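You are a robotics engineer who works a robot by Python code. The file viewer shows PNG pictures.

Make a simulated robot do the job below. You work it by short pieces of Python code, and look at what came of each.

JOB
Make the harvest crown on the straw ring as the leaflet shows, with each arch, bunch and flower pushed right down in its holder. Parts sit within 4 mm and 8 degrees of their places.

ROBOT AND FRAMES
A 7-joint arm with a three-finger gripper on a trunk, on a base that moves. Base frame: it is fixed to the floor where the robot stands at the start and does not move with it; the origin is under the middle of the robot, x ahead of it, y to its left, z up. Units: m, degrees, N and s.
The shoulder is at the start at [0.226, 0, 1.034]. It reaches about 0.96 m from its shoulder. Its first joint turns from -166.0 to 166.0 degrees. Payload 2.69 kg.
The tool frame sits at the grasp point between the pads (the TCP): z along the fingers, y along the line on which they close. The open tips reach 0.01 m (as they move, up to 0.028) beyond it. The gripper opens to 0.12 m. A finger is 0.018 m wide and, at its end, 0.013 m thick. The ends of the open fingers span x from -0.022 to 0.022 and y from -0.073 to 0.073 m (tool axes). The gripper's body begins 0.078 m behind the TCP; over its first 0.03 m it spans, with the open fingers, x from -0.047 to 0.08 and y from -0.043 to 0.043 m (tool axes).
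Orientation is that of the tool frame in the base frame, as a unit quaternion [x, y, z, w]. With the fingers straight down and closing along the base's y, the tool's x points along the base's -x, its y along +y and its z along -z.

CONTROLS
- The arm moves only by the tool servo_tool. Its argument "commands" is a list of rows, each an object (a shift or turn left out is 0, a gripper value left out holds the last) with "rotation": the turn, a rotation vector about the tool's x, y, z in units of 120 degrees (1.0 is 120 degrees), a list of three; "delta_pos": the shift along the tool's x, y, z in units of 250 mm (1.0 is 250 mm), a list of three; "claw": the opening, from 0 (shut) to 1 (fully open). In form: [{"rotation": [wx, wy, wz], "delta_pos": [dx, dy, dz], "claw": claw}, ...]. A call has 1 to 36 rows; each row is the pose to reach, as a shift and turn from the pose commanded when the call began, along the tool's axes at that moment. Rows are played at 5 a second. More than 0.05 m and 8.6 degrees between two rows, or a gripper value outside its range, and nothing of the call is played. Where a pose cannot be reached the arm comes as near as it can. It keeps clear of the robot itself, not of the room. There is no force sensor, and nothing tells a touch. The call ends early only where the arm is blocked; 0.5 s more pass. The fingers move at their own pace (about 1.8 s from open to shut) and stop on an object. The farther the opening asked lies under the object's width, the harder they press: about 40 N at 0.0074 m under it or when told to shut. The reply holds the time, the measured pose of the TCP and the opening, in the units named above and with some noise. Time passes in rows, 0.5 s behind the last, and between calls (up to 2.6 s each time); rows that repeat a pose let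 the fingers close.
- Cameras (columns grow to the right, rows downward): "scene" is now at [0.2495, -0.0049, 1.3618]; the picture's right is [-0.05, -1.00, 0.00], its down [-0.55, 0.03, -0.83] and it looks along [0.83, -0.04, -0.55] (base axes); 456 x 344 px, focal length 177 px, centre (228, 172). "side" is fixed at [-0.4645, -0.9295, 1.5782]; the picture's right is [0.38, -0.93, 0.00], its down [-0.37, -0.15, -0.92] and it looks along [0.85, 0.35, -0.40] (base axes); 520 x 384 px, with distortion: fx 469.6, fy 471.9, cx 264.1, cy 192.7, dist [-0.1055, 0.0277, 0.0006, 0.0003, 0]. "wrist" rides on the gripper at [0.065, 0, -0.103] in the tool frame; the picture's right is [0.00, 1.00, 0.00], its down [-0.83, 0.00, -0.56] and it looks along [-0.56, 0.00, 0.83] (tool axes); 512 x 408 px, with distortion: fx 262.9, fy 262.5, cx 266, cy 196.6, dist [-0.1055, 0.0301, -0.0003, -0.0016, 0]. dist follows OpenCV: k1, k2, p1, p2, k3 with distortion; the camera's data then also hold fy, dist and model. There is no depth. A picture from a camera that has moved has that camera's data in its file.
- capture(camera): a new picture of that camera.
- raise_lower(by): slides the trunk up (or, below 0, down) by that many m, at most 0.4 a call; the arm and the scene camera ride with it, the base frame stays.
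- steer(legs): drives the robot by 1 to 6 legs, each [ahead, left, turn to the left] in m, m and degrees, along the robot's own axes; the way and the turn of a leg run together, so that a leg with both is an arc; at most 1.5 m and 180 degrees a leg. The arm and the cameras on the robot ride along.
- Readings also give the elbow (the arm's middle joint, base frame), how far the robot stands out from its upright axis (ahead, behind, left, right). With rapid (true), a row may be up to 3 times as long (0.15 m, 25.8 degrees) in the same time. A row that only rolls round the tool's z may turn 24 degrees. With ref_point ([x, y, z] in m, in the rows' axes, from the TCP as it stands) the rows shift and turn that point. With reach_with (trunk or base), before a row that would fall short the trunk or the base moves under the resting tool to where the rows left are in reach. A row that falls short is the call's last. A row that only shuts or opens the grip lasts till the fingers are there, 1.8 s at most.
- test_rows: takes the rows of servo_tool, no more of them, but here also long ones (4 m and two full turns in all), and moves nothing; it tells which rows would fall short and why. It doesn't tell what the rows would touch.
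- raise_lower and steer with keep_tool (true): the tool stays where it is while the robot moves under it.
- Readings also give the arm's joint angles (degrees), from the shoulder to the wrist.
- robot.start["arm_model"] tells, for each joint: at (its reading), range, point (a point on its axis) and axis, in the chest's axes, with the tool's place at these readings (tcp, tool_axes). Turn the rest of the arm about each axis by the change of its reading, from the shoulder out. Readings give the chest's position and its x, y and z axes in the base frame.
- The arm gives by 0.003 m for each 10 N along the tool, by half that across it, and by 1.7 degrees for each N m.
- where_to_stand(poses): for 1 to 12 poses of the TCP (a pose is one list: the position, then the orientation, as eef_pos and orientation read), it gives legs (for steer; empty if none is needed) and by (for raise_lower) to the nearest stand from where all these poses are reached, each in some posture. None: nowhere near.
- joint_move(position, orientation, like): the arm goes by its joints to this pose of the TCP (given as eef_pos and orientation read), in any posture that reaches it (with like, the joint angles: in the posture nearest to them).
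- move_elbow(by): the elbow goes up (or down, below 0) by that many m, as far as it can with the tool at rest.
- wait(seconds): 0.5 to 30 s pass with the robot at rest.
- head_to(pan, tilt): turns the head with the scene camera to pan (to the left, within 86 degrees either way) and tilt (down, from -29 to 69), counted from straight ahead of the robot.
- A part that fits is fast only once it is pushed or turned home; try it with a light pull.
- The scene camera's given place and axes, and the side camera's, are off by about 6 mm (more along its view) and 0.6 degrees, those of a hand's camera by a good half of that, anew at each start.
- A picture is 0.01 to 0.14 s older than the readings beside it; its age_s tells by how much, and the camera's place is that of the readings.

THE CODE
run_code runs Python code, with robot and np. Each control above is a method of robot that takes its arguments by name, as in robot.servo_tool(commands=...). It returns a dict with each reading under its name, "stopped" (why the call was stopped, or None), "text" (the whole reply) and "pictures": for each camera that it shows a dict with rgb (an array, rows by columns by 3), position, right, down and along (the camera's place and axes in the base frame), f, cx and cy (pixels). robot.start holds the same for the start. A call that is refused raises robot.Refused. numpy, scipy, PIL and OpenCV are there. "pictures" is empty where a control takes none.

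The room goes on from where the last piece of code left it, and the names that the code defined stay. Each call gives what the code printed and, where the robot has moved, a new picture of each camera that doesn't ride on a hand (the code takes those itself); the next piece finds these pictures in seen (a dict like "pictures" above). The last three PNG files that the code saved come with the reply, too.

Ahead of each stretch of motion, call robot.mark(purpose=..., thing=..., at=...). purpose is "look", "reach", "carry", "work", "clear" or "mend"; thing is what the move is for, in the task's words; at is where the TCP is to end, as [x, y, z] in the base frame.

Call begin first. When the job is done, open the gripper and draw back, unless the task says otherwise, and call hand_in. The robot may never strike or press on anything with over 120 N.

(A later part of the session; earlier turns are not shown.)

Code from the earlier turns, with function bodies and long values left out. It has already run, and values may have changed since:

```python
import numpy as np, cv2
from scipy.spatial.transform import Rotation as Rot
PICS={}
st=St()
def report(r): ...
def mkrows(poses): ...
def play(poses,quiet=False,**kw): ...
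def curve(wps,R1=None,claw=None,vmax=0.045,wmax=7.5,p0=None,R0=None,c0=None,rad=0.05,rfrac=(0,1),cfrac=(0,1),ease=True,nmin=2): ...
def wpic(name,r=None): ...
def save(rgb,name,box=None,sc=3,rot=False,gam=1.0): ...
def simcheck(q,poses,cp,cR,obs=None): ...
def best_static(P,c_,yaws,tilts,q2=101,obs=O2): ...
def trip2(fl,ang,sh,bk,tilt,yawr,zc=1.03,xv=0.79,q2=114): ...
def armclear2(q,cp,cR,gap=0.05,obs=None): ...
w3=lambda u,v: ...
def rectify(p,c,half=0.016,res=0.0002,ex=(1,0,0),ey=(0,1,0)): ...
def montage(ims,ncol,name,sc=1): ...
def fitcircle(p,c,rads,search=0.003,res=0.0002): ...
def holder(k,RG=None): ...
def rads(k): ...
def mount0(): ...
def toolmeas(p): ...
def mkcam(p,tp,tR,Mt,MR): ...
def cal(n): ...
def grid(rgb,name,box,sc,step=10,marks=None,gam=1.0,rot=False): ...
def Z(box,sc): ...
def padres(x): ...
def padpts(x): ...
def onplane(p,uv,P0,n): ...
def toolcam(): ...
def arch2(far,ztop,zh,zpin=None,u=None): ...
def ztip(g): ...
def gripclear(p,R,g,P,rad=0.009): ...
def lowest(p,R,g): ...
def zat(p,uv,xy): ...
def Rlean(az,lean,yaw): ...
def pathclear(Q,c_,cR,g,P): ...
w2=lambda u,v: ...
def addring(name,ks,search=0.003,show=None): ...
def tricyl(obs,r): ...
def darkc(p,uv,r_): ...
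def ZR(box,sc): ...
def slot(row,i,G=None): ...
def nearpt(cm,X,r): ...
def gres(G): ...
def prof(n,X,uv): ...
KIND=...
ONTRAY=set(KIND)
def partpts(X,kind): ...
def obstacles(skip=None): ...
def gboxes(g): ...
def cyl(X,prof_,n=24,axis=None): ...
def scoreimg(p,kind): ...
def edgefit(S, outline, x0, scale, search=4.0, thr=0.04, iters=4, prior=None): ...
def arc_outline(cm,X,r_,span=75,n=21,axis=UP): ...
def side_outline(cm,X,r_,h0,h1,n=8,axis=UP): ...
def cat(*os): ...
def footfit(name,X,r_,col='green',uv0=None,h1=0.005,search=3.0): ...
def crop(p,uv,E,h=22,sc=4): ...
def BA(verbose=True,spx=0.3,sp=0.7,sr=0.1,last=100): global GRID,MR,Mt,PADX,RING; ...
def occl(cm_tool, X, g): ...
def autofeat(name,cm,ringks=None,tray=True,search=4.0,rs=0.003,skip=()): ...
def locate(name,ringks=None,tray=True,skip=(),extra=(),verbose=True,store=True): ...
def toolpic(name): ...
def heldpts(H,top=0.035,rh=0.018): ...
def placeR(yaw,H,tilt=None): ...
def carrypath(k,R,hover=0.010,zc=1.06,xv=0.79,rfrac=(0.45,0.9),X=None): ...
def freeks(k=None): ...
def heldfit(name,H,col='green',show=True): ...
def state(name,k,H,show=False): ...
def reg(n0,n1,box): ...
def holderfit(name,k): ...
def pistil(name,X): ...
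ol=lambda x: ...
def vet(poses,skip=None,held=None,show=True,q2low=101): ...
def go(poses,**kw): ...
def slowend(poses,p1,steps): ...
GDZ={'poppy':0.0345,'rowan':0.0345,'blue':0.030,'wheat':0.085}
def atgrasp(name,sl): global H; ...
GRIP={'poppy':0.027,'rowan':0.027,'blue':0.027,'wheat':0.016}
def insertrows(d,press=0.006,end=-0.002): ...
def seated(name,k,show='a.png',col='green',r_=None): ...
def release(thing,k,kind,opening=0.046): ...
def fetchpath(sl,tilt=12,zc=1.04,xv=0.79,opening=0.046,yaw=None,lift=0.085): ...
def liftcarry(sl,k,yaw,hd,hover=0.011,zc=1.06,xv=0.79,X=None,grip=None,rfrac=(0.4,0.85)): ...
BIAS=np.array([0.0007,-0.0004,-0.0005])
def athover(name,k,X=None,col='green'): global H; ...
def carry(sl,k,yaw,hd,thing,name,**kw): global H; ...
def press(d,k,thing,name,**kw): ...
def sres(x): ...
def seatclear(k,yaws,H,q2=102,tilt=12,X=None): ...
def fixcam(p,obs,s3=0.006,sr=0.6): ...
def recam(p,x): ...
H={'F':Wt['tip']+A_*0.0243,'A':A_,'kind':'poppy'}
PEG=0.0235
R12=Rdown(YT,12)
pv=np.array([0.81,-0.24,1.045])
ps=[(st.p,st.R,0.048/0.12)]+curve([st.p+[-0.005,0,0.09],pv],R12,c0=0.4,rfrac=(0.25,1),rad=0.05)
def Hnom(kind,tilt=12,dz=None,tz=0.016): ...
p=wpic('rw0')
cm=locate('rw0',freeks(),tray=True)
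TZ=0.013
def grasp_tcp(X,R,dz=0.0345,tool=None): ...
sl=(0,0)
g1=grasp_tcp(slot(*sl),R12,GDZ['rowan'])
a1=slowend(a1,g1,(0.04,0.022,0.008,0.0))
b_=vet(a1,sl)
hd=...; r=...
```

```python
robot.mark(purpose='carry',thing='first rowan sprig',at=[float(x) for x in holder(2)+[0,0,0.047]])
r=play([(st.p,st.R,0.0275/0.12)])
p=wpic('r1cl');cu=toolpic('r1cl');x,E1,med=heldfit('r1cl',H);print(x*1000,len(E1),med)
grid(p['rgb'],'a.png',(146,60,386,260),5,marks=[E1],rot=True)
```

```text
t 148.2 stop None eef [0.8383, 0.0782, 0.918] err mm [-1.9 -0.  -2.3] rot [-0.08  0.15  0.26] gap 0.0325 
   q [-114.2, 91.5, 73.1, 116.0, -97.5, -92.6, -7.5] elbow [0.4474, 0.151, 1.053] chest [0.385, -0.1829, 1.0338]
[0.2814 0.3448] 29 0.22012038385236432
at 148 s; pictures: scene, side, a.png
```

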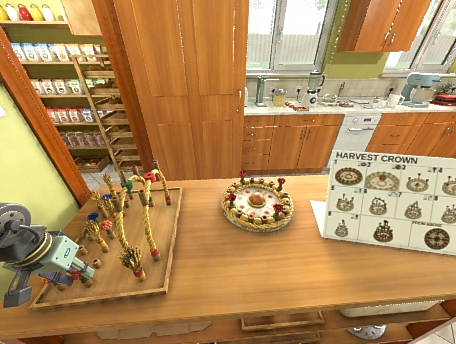

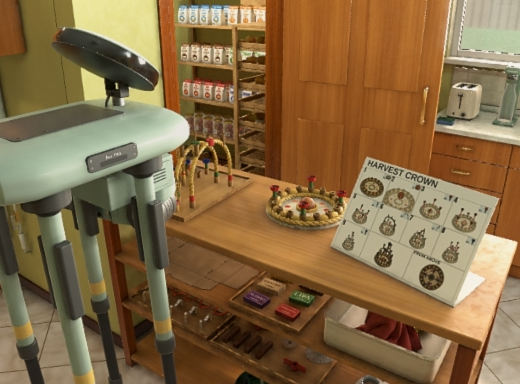

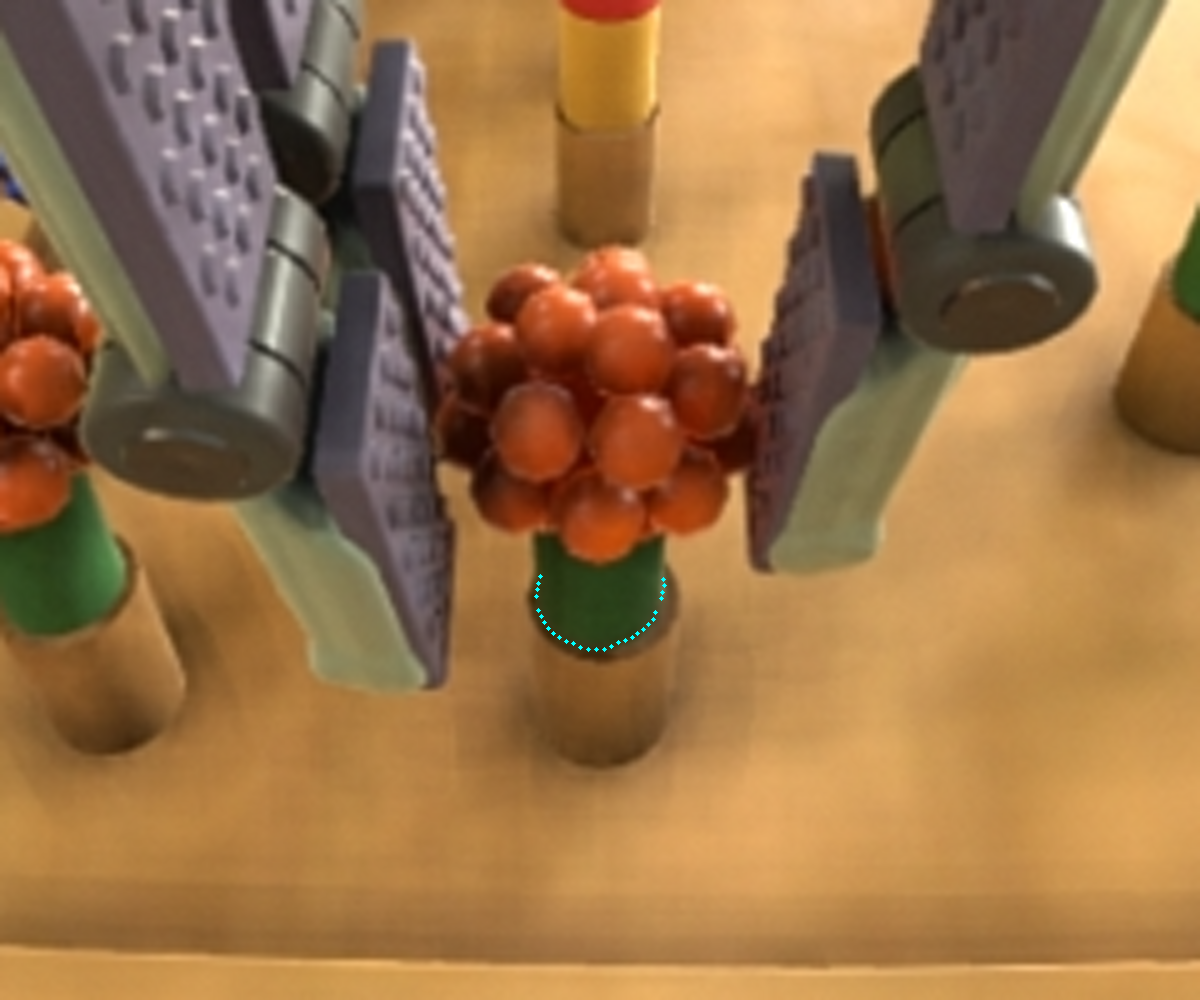

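```python
GRIP['rowan']=0.0275
def carry(sl,k,yaw,hd,thing,name,closed=False,**kw):
    global H
    a3,H1,hp=liftcarry(sl,k,yaw,hd*(not closed),**kw)
    a3=a3[2:] if closed else a3
    n0=[i for i,x in enumerate(a3) if x[0][2]>st.p[2]+0.03][0]
    b_=vet(a3[n0:],sl,heldpts(H1,GDZ[H['kind']]));t=robot.test_rows(commands=mkrows(a3))['text'];print(len(a3),t)
    if min(v[0] for v in b_.values())<0.008 or 'every row' not in t: print('NOT RUN');return None
    robot.mark(purpose='carry',thing=thing,at=[float(x) for x in hp-[0,0,0.033]])
    r=go(a3);H=H1;ONTRAY.discard(sl);return athover(name,k)
d=carry(sl,2,-10,hd,'first rowan sprig','r1hov',closed=True,hover=0.009)
```

```text
rows 18 {'arm': (0.089, 'elbow', 17), 'grip': (0.027, 'dtip', 0), 'held': (0.023, '', 6), 'low': (0.037, 'elbow', 15)} q end [ -46.  113.   80.  112. -104.  -86.  -72.] q4 108..130 q6min -102 q7 -72..-7
20 every row is in reach
t 152.6 stop None eef [0.9132, -0.4198, 0.9642] err mm [ 1.2 -0.9  0.1] rot [-0.12  0.11  0.17] gap 0.0321 
   q [-45.0, 108.7, 77.9, 111.6, -100.6, -90.2, -72.7] elbow [0.7874, -0.0555, 1.1595] chest [0.3859, -0.1817, 1.0354]
r1hov feats [(1, 0.4), (7, 0.2), (13, 0.1), (14, 0.3), (15, 1.6)] 
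   true-cmd mm [1.9 0.  0.5] deg [-0.1  0.1  0.2] true-read [0.  1.2 0.2]
foot moved [ 0.4  -0.62] 29 0.31 gap 0.0321
tip-holder mm [ 2.  -0.8  9.5] expected [ 1.3 -1.   8.9]
at 153 s; pictures: scene, side, a.png, b.png
```

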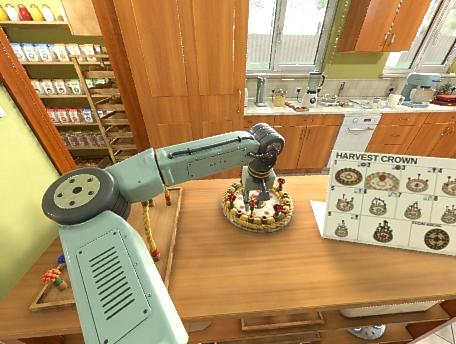

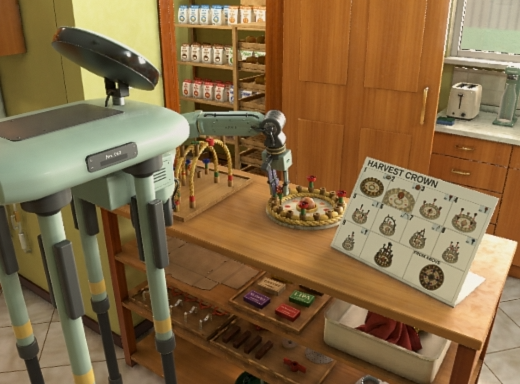

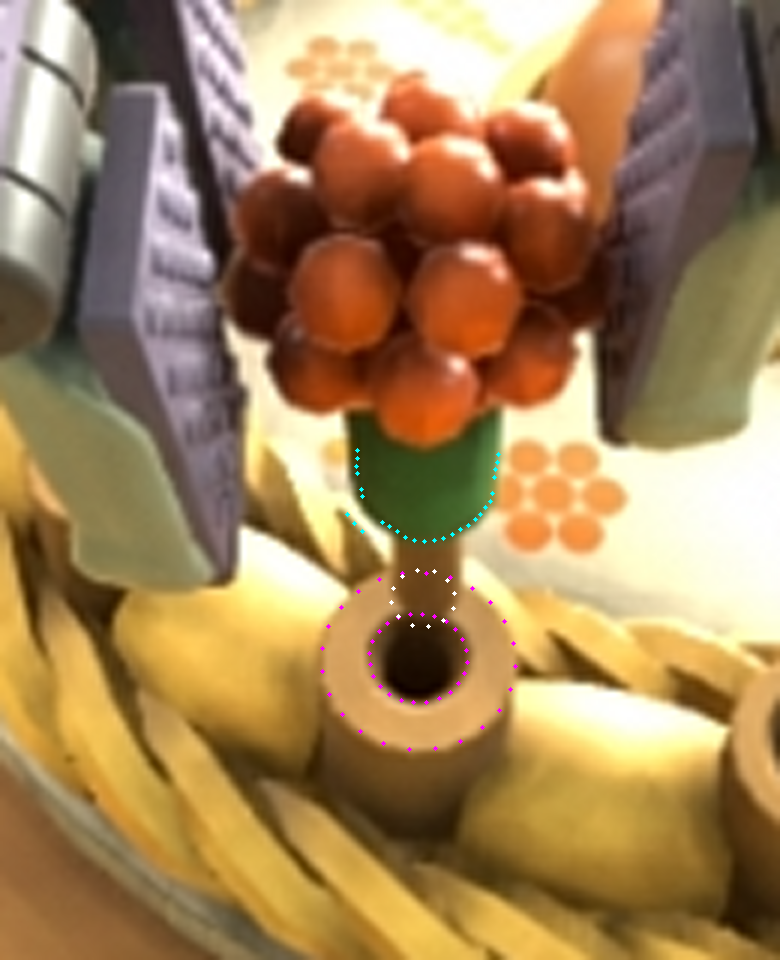

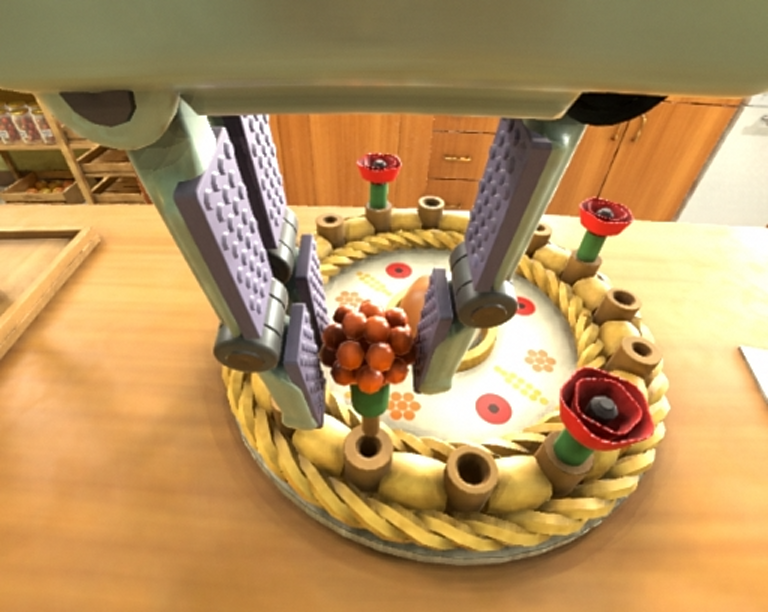

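```python
seat=press(d,2,'first rowan sprig','r1pr')
```

```text
r1pr n 5 true-cmd [ 1.9 -0.   2.8] foot by hand [0.9 0.3 0.9] foot seen at seat height [0.6 0.4] 29 0.18 gap 0.0321
at 155 s; pictures: scene, side, a.png
```

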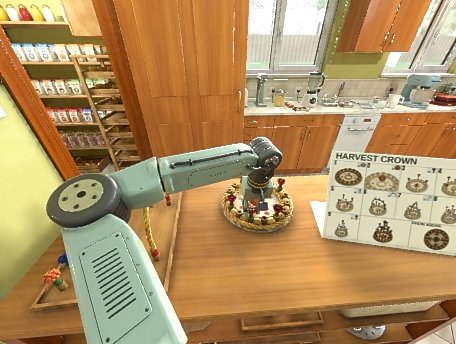

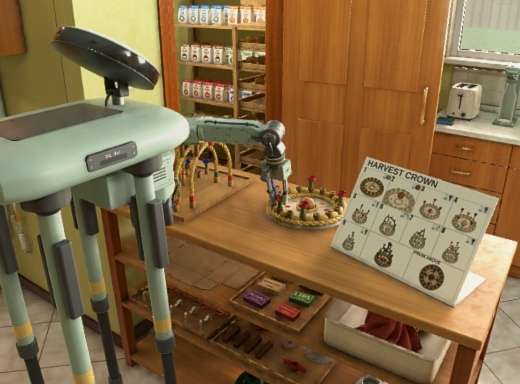

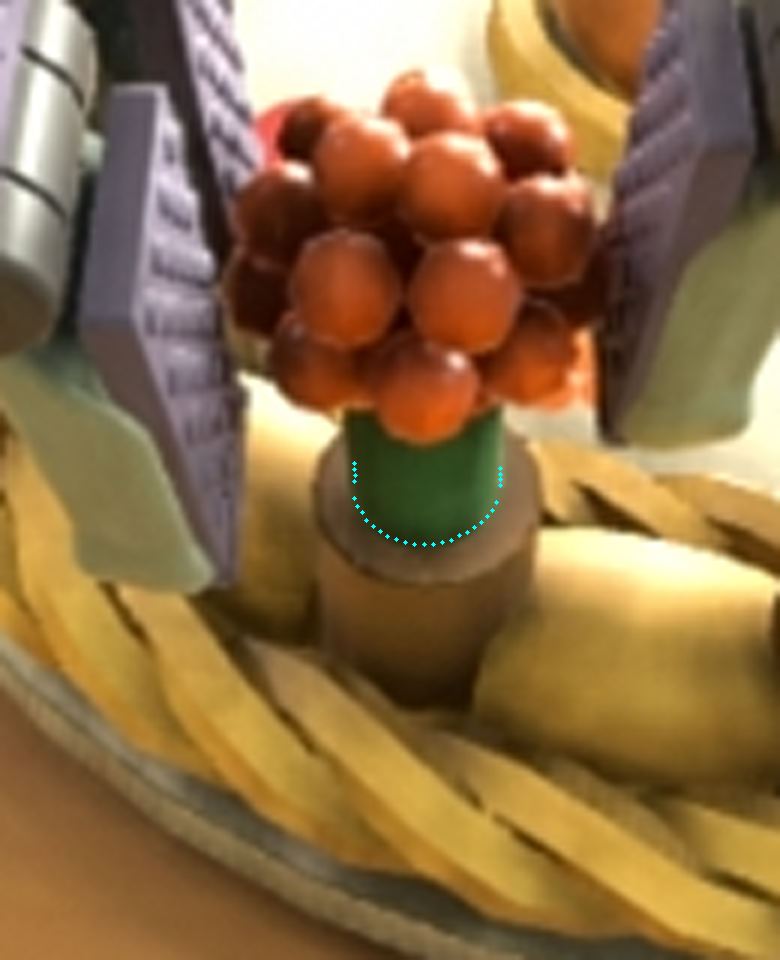

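```python
def nextfetch(prev,sl,thing,name,**kw):
    # prev=(thing,k,kind) just pressed
    global hd
    op=kw.get('opening',0.047);kw['opening']=op
    c0=st.claw;st.claw=prev[3]/0.12 if len(prev)>3 else 0.047/0.12;o0=st.claw*0.12
    a1,g1=fetchpath(sl,**kw);st.claw=c0
    b_=vet(a1,sl)
    if min(v[0] for v in b_.values())<0.005: print('NOT RUN');return
    release(prev[0],prev[1],prev[2],o0)
    robot.mark(purpose='reach',thing=thing,at=[float(x) for x in g1])
    r=go(a1);hd=atgrasp(name,sl)
sl=(1,0);nextfetch(('first rowan sprig',2,'rowan'),sl,'second rowan sprig','r2at')
```

```text
rows 21 {'arm': (0.069, 'elbow', 0), 'grip': (0.018, 'dtip', 19), 'low': (0.042, 'fore', 0)} q end [-111.   85.   69.  106.  -91. -100.    2.] q4 100..133 q6min -108 q7 -73..2
t 160.1 stop None eef [0.8497, 0.1429, 0.9195] err mm [-1.4  1.4 -0.8] rot [-0.12 -0.2   0.37] gap 0.0465 
   q [-114.0, 92.4, 74.9, 105.7, -97.2, -91.7, 2.6] elbow [0.4486, 0.1538, 1.0604] chest [0.3857, -0.1833, 1.0348]
r2at feats [((1, 0), 0.4), ((1, 4), 0.1), ('gN', 0.4)] 
   true-cmd mm [-2.2 -0.3 -1.1] deg [-0.11 -0.15  0.32] true-read [-0.6 -1.3 -0.5]
foot vs slot [-0.9  0.8  0. ] 29 0.24
head in tool [-1.3  1.3 12.2]
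at 160 s; pictures: scene, side, a.png
```

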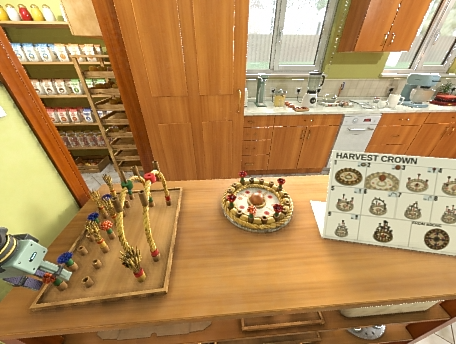

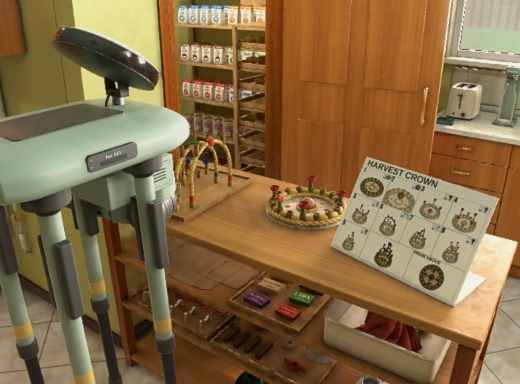

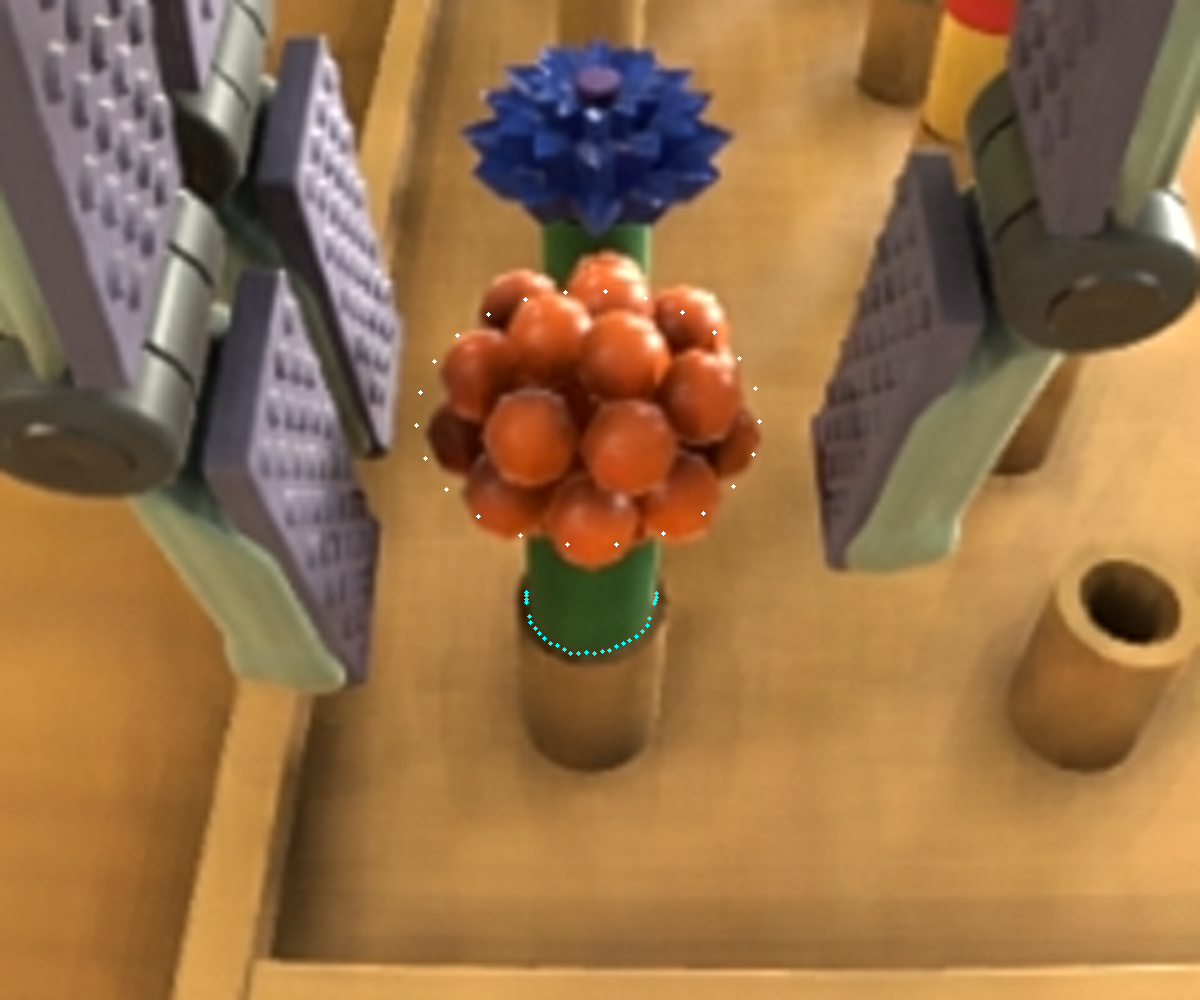

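```python
YC=np.array([0,0.0006,0])
d=carry(sl,14,0,hd-YC,'second rowan sprig','r2hov',hover=0.009)
```

```text
rows 22 {'arm': (0.05, 'wrist', 21), 'grip': (0.025, 'dtip', 0), 'held': (0.022, '', 7), 'low': (0.05, 'wrist', 21)} q end [-15. 111.  89.  84. -98. -92. -83.] q4 82..130 q6min -101 q7 -84..4
26 every row is in reach
t 166.1 stop None eef [0.9472, -0.5849, 0.9641] err mm [ 4.5  3.  -0.5] rot [-0.05 -0.01  0.22] gap 0.0323 
   q [-14.9, 109.7, 87.9, 83.6, -97.3, -92.6, -82.7] elbow [0.822, -0.2339, 1.1567] chest [0.3844, -0.1832, 1.0353]
r2hov feats [(1, 0.4), (5, 0.1), (6, 0.2), (11, 0.2), (15, 0.8)] 
   true-cmd mm [ 4.1  2.9 -0.2] deg [-0.03 -0.08  0.17] true-read [-0.5  0.6  0.2]
foot moved [ 0.49 -1.21] 29 0.24 gap 0.0323
tip-holder mm [4.7 1.7 8.8] expected [ 2.6 -0.3  8.6]
at 166 s; pictures: scene, side, a.png, b.png
```

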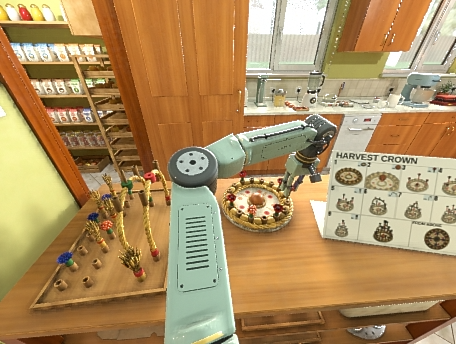

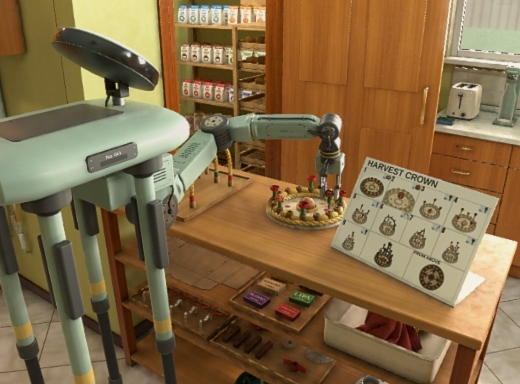

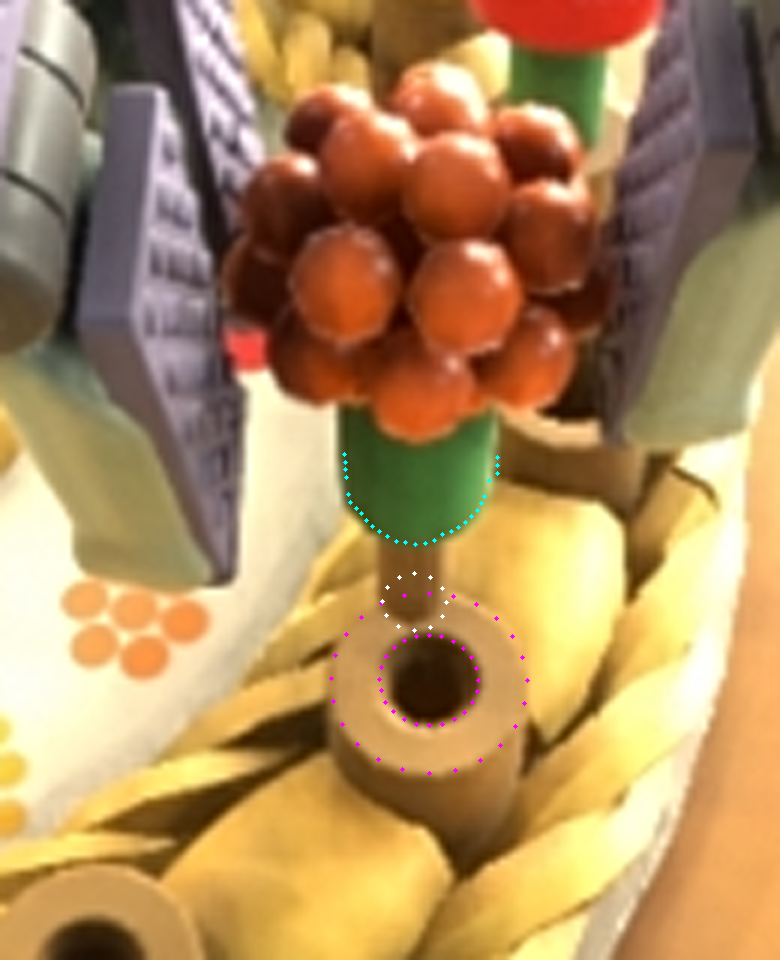

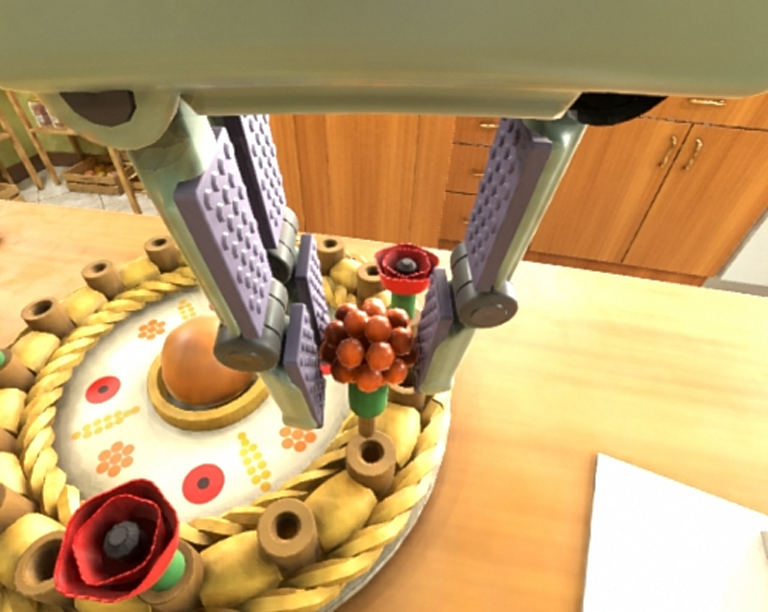

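```python
Rz=Rot.from_euler('z',0.22,degrees=True);anc=np.array([0.812,-0.239,1.0455])
pold=st.p.copy();st.p=anc+Rz.apply(st.p-anc);st.R=Rz*st.R;print((st.p-pold)*1000)
T=cal('r2hov')['tool'];tip=T[0]+T[1].apply(H['F1']-PEG*H['A']);d=tip-holder(14);err=T[0]-st.p;d=d-0.4*(err-BIAS);print(d*1000)
seat=press(d,14,'second rowan sprig','r2pr')
```

```text
[1.3387 0.5045 0.    ]
[3.8665 0.5672 8.6664]
r2pr n 3 true-cmd [1.9 0.3 2.3] foot by hand [-0.2 -0.9  0.6] foot seen at seat height [-0.1 -0.7] 29 0.25 gap 0.0323
at 168 s; pictures: scene, side, a.png
```

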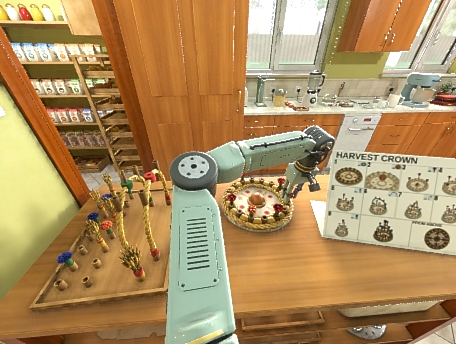

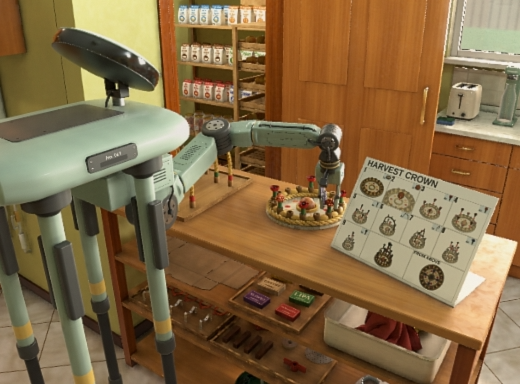

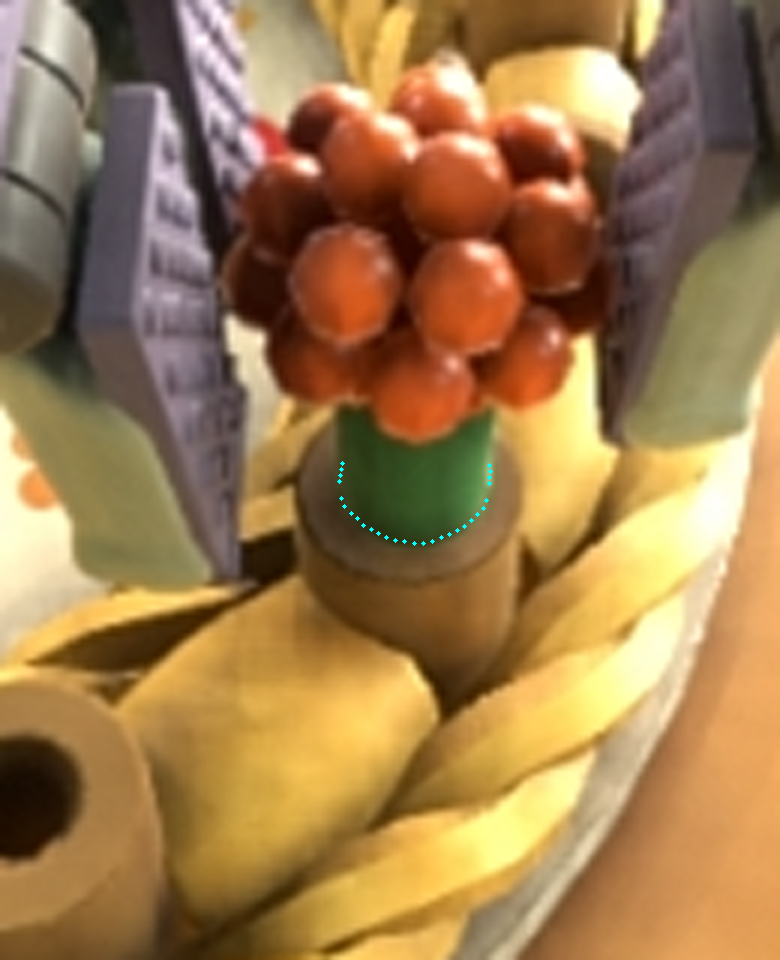

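```python
sl=(0,3);nextfetch(('second rowan sprig',14,'rowan'),sl,'third rowan sprig','r3at',opening=0.048)
```

```text
rows 26 {'arm': (0.019, 'wrist', 25), 'grip': (0.008, 'body', 25), 'low': (0.047, 'wrist', 0)} q end [-90.  91.  73.  94. -90. -95.  -9.] q4 83..132 q6min -108 q7 -86..-7
t 174.8 stop None eef [0.9878, 0.0549, 0.9204] err mm [-0.4  0.8  0.1] rot [-0.16  0.26  0.01] gap 0.0466 
   q [-91.1, 95.5, 78.5, 93.9, -94.8, -89.2, -8.1] elbow [0.5912, 0.133, 1.0786] chest [0.3854, -0.1827, 1.0365]
r3at feats [] 
   true-cmd mm [-0.7  0.8  0.3] deg [-0.14  0.21 -0.  ] true-read [0. 0. 0.]
foot vs slot [-0.6  1.7  0. ] 11 0.3
head in tool [-0.8 -0.6 13.5]
at 175 s; pictures: scene, side, a.png
```

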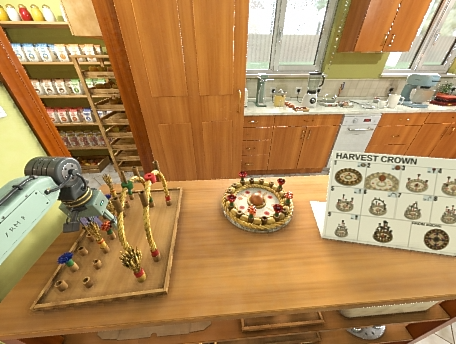

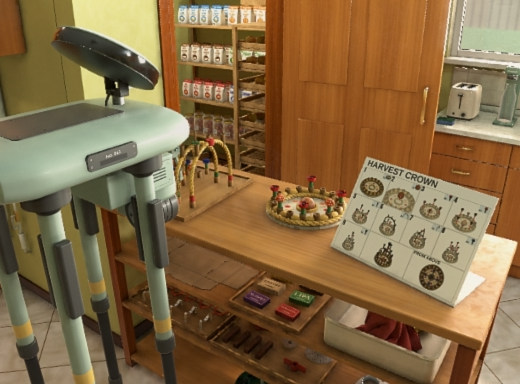

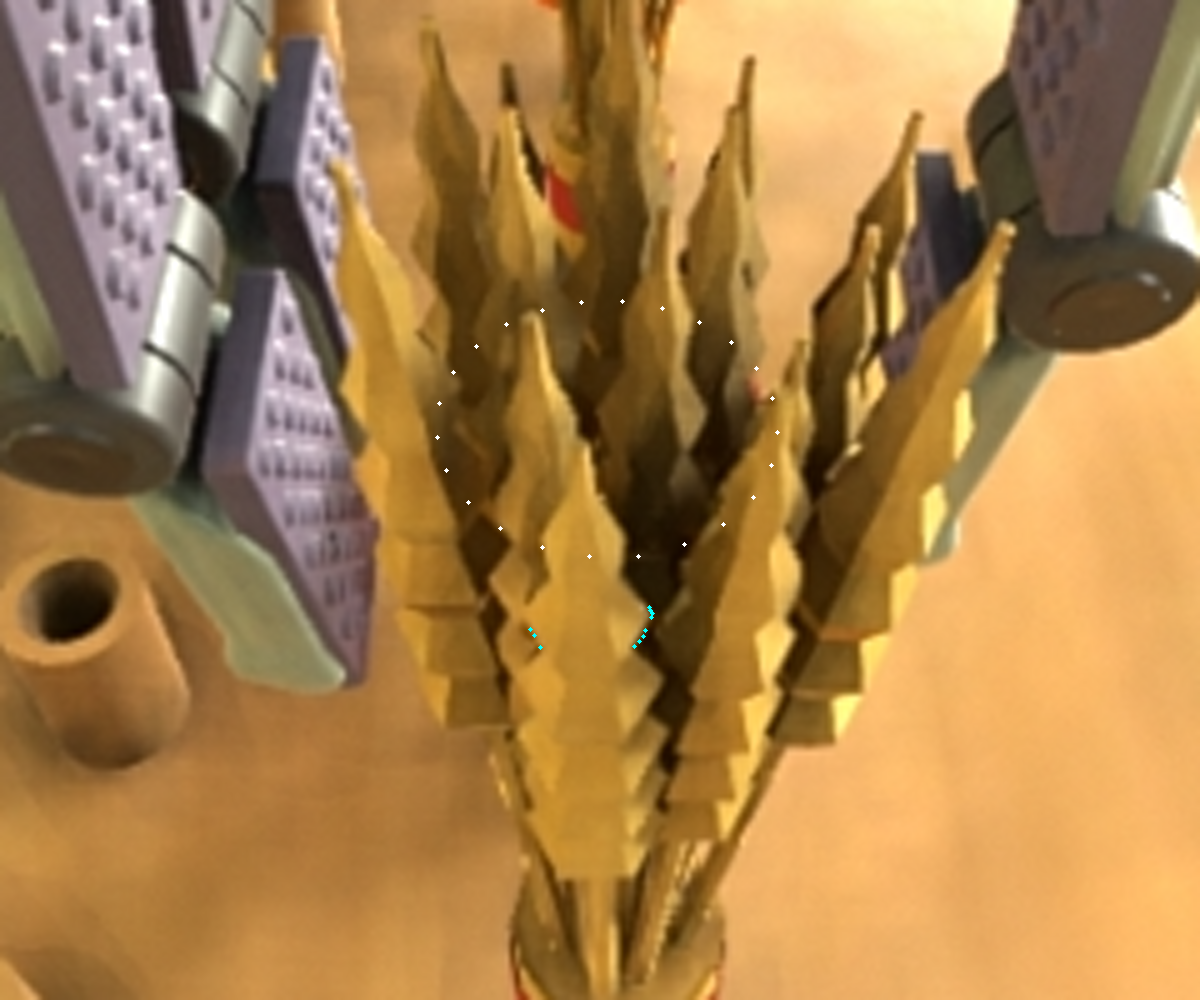

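```python
d=carry(sl,6,-10,(hd-YC)*0,'third rowan sprig','r3hov',hover=0.009,zc=1.072)
```

```text
rows 24 {'arm': (0.038, 'elbow', 23), 'grip': (0.012, 'dlk', 0), 'held': (0.018, '', 4), 'low': (0.019, 'fore', 23)} q end [-38. 106.  85.  80. -97. -89. -47.] q4 78..128 q6min -103 q7 -69..-5
28 every row is in reach
t 181.4 stop None eef [1.0794, -0.3889, 0.9655] err mm [ 0.4 -1.2 -0.5] rot [-0.17  0.17  0.04] gap 0.0318 
   q [-37.0, 103.5, 81.8, 79.3, -93.5, -92.2, -46.9] elbow [0.8174, -0.0981, 1.1219] chest [0.3859, -0.182, 1.0347]
r3hov feats [(5, 0.1), (9, 0.2), (10, 0.1), (11, 0.1)] 
   true-cmd mm [ 0.7 -0.4  0.4] deg [-0.13  0.14 -0.02] true-read [0.3 0.8 0.9]
foot moved [ 0.56 -0.05] 29 0.24 gap 0.0318
tip-holder mm [ 1.1 -0.7  9.4] expected [ 1.1 -0.7  8.9]
at 181 s; pictures: scene, side, a.png, b.png
```

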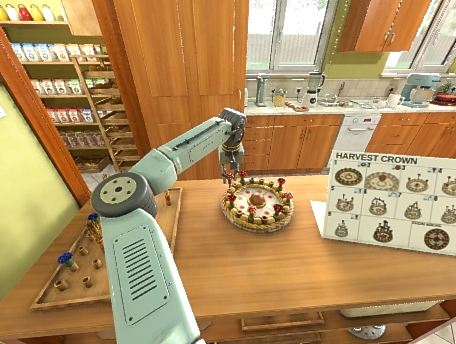

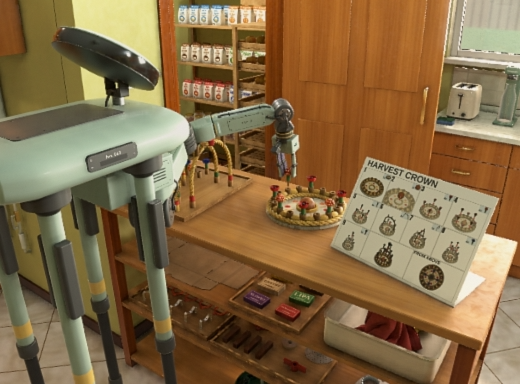

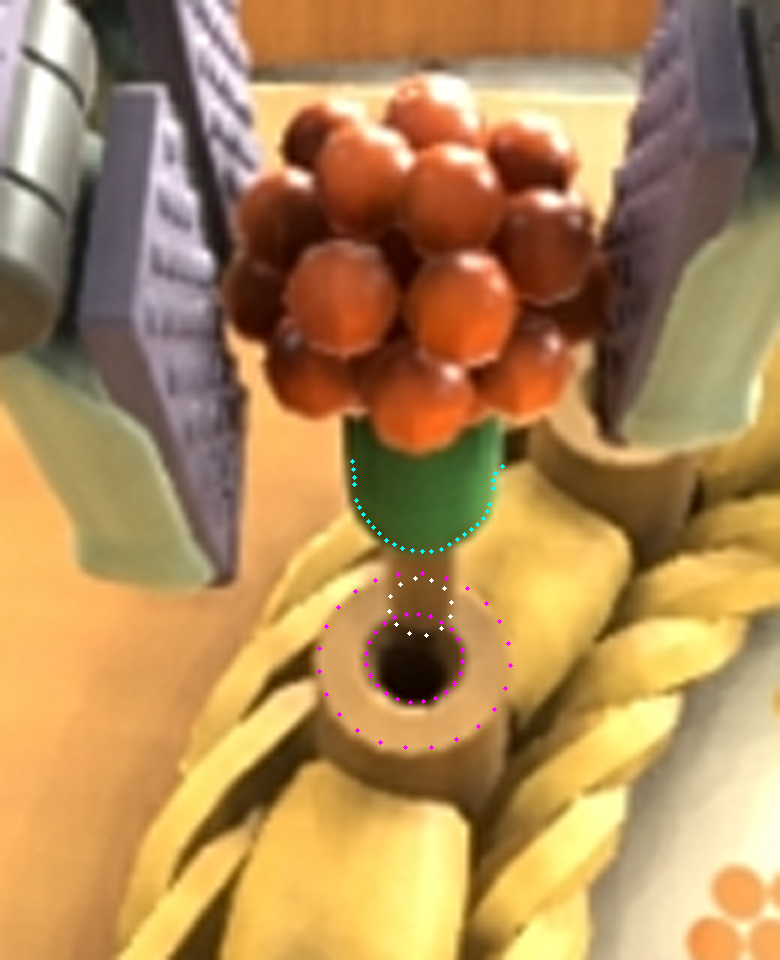

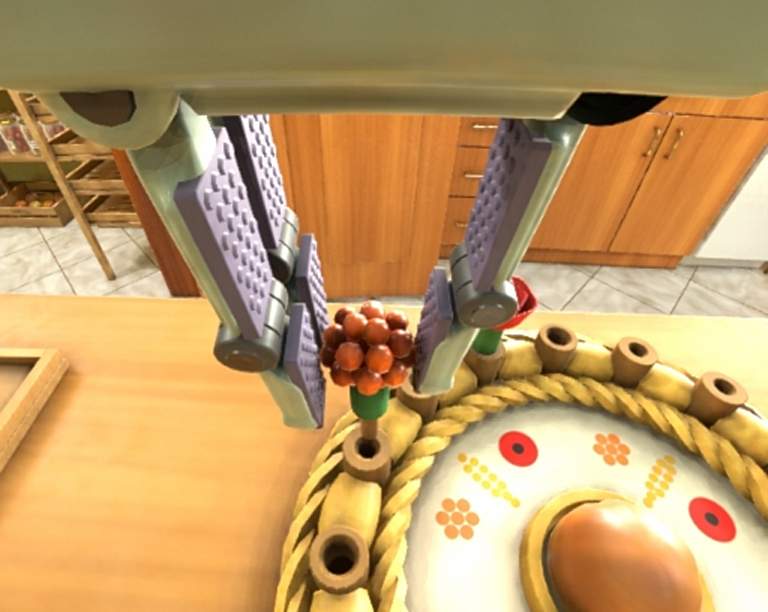

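```python
rows,seat=insertrows(d,press=0.0045);b_=vet(rows,None)
if min(v[0] for v in b_.values())>0.008: seat=press(d,6,'third rowan sprig','r3pr');report(st.r)
```

```text
rows 9 {'arm': (0.012, 'fore', 6), 'grip': (0.049, 'dmid', 7), 'low': (0.012, 'fore', 5)} q end [-38. 101.  84.  82. -92. -90. -49.] q4 80..83 q6min -92 q7 -49..-47
r3pr n 3 true-cmd [0.7 0.3 1.6] foot by hand [ 0.2  0.7 -0.2] foot seen at seat height [-0.2  0.8] 29 0.3 gap 0.0318
t 183.5 stop None eef [1.0776, -0.3867, 0.9324] err mm [-0.3  0.2  0.8] rot [-0.16 -0.06 -0.18] gap 0.0318 
   q [-38.0, 100.5, 83.0, 82.1, -90.8, -90.2, -48.2] elbow [0.8178, -0.0905, 1.105] chest [0.3857, -0.182, 1.0347]
at 184 s; pictures: scene, side, a.png
```

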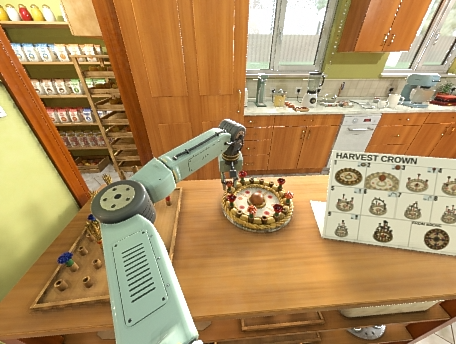

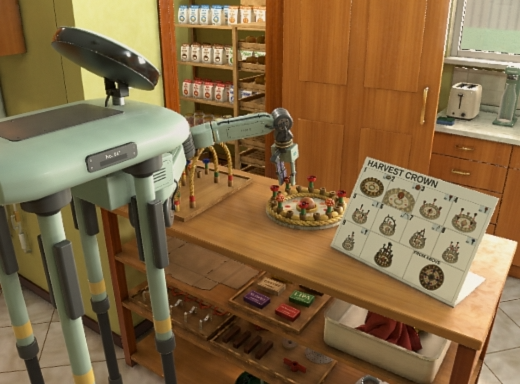

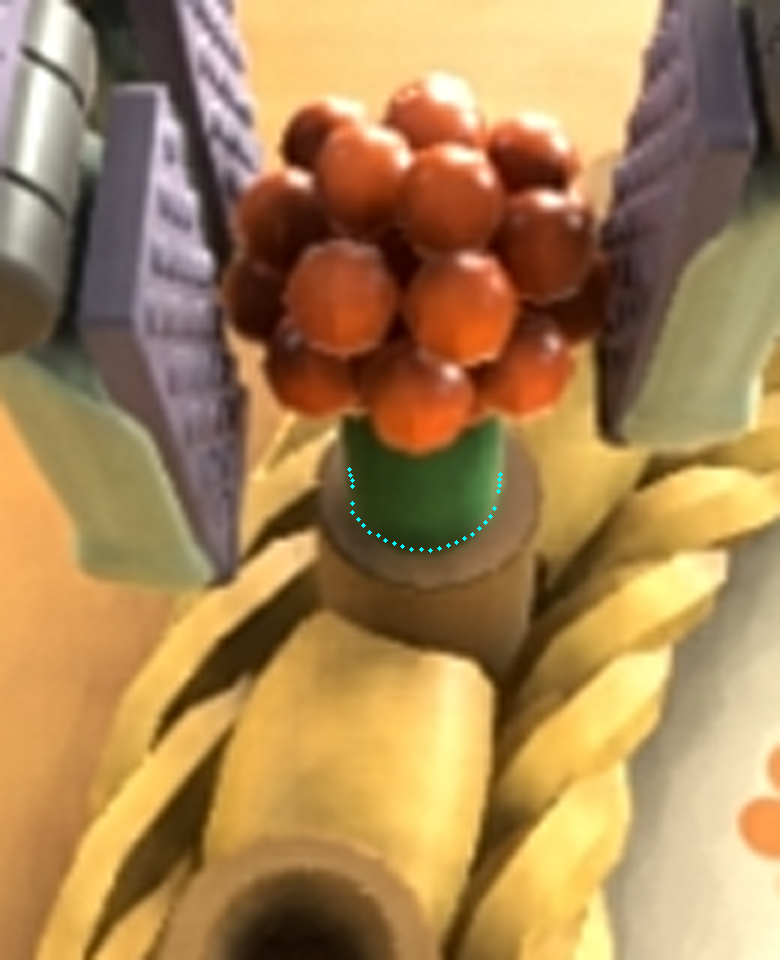

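```python
sl=(0,5);nextfetch(('third rowan sprig',6,'rowan'),sl,'fourth rowan sprig','r4at',opening=0.048,zc=1.045)
```

```text
rows 27 {'arm': (0.019, 'wrist', 26), 'grip': (0.005, 'dkn', 24), 'low': (0.017, 'fore', 0)} q end [-74.  93.  76.  73. -88. -92.  -4.] q4 65..132 q6min -108 q7 -73..-1
t 190.2 stop None eef [1.0853, 0.0391, 0.9192] err mm [-1.6  1.1 -1.1] rot [0.05 0.14 0.16] gap 0.0469 
   q [-74.6, 97.5, 82.1, 72.8, -94.2, -87.8, -3.3] elbow [0.685, 0.0893, 1.0858] chest [0.3847, -0.1834, 1.0331]
r4at feats [((1, 4), 0.4), ('gF', 0.2), ('rF', 0.2)] 
   true-cmd mm [-0.9  0.3 -1.4] deg [0.04 0.14 0.06] true-read [ 0.3 -0.9 -1.2]
foot vs slot [0. 0. 0.] 0 inf
head in tool [-1.2 -0.2 11.8]
at 190 s; pictures: scene, side, a.png
```

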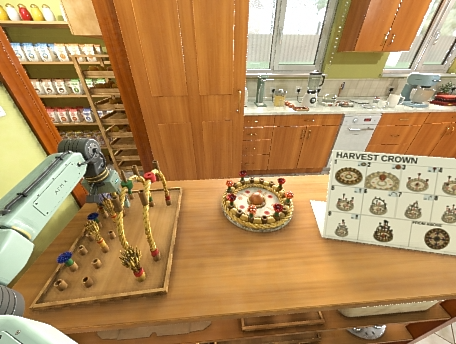

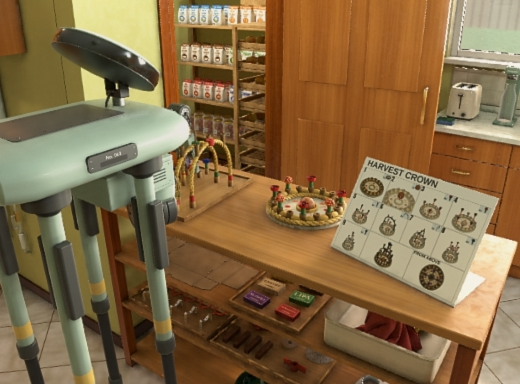

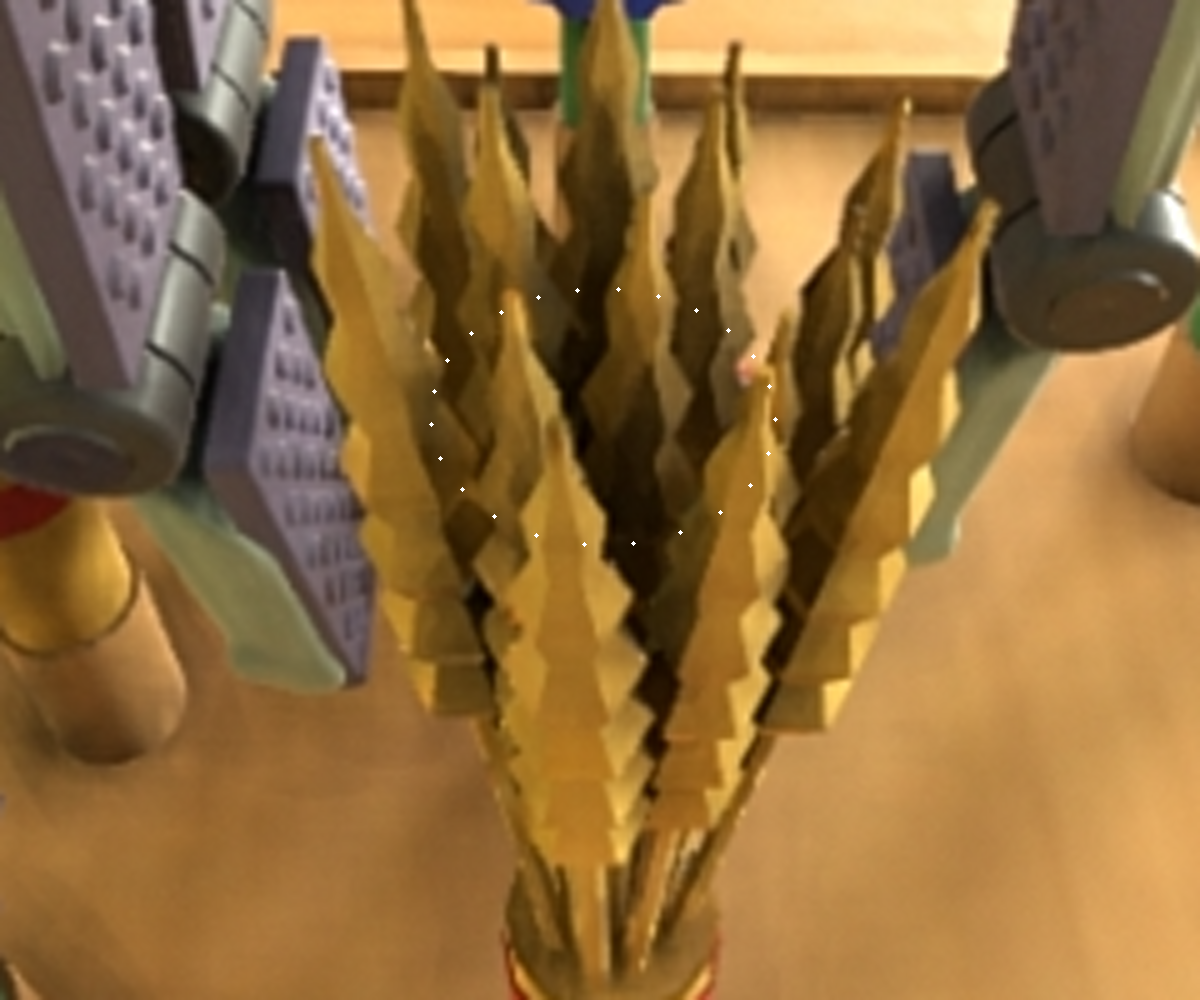

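```python
d=carry(sl,10,-5,hd*0,'fourth rowan sprig','r4hov',hover=0.009,zc=1.072)
```

```text
rows 30 {'arm': (0.041, 'wrist', 0), 'grip': (0.012, 'dlk', 0), 'held': (0.019, '', 6), 'low': (0.044, 'wrist', 1)} q end [ -6. 104.  90.  44. -91. -92. -47.] q4 41..128 q6min -103 q7 -83..1
34 every row is in reach
t 197.9 stop None eef [1.1094, -0.5554, 0.9636] err mm [-0.3 -0.2 -0.6] rot [-0.1   0.15  0.38] gap 0.0321 
   q [-5.5, 103.9, 88.7, 44.3, -90.2, -92.8, -47.6] elbow [0.8231, -0.2899, 1.1221] chest [0.3846, -0.1826, 1.0347]
r4hov feats [(7, 0.2), (11, 0.2)] 
   true-cmd mm [ 0.6 -0.4 -0.1] deg [-0.13  0.13  0.29] true-read [0.1 0.3 0.1]
foot moved [ 0.1  -0.07] 29 0.24 gap 0.0321
tip-holder mm [ 0.5 -0.6  8.9] expected [ 0.6 -0.6  8.6]
at 198 s; pictures: scene, side, a.png, b.png
```

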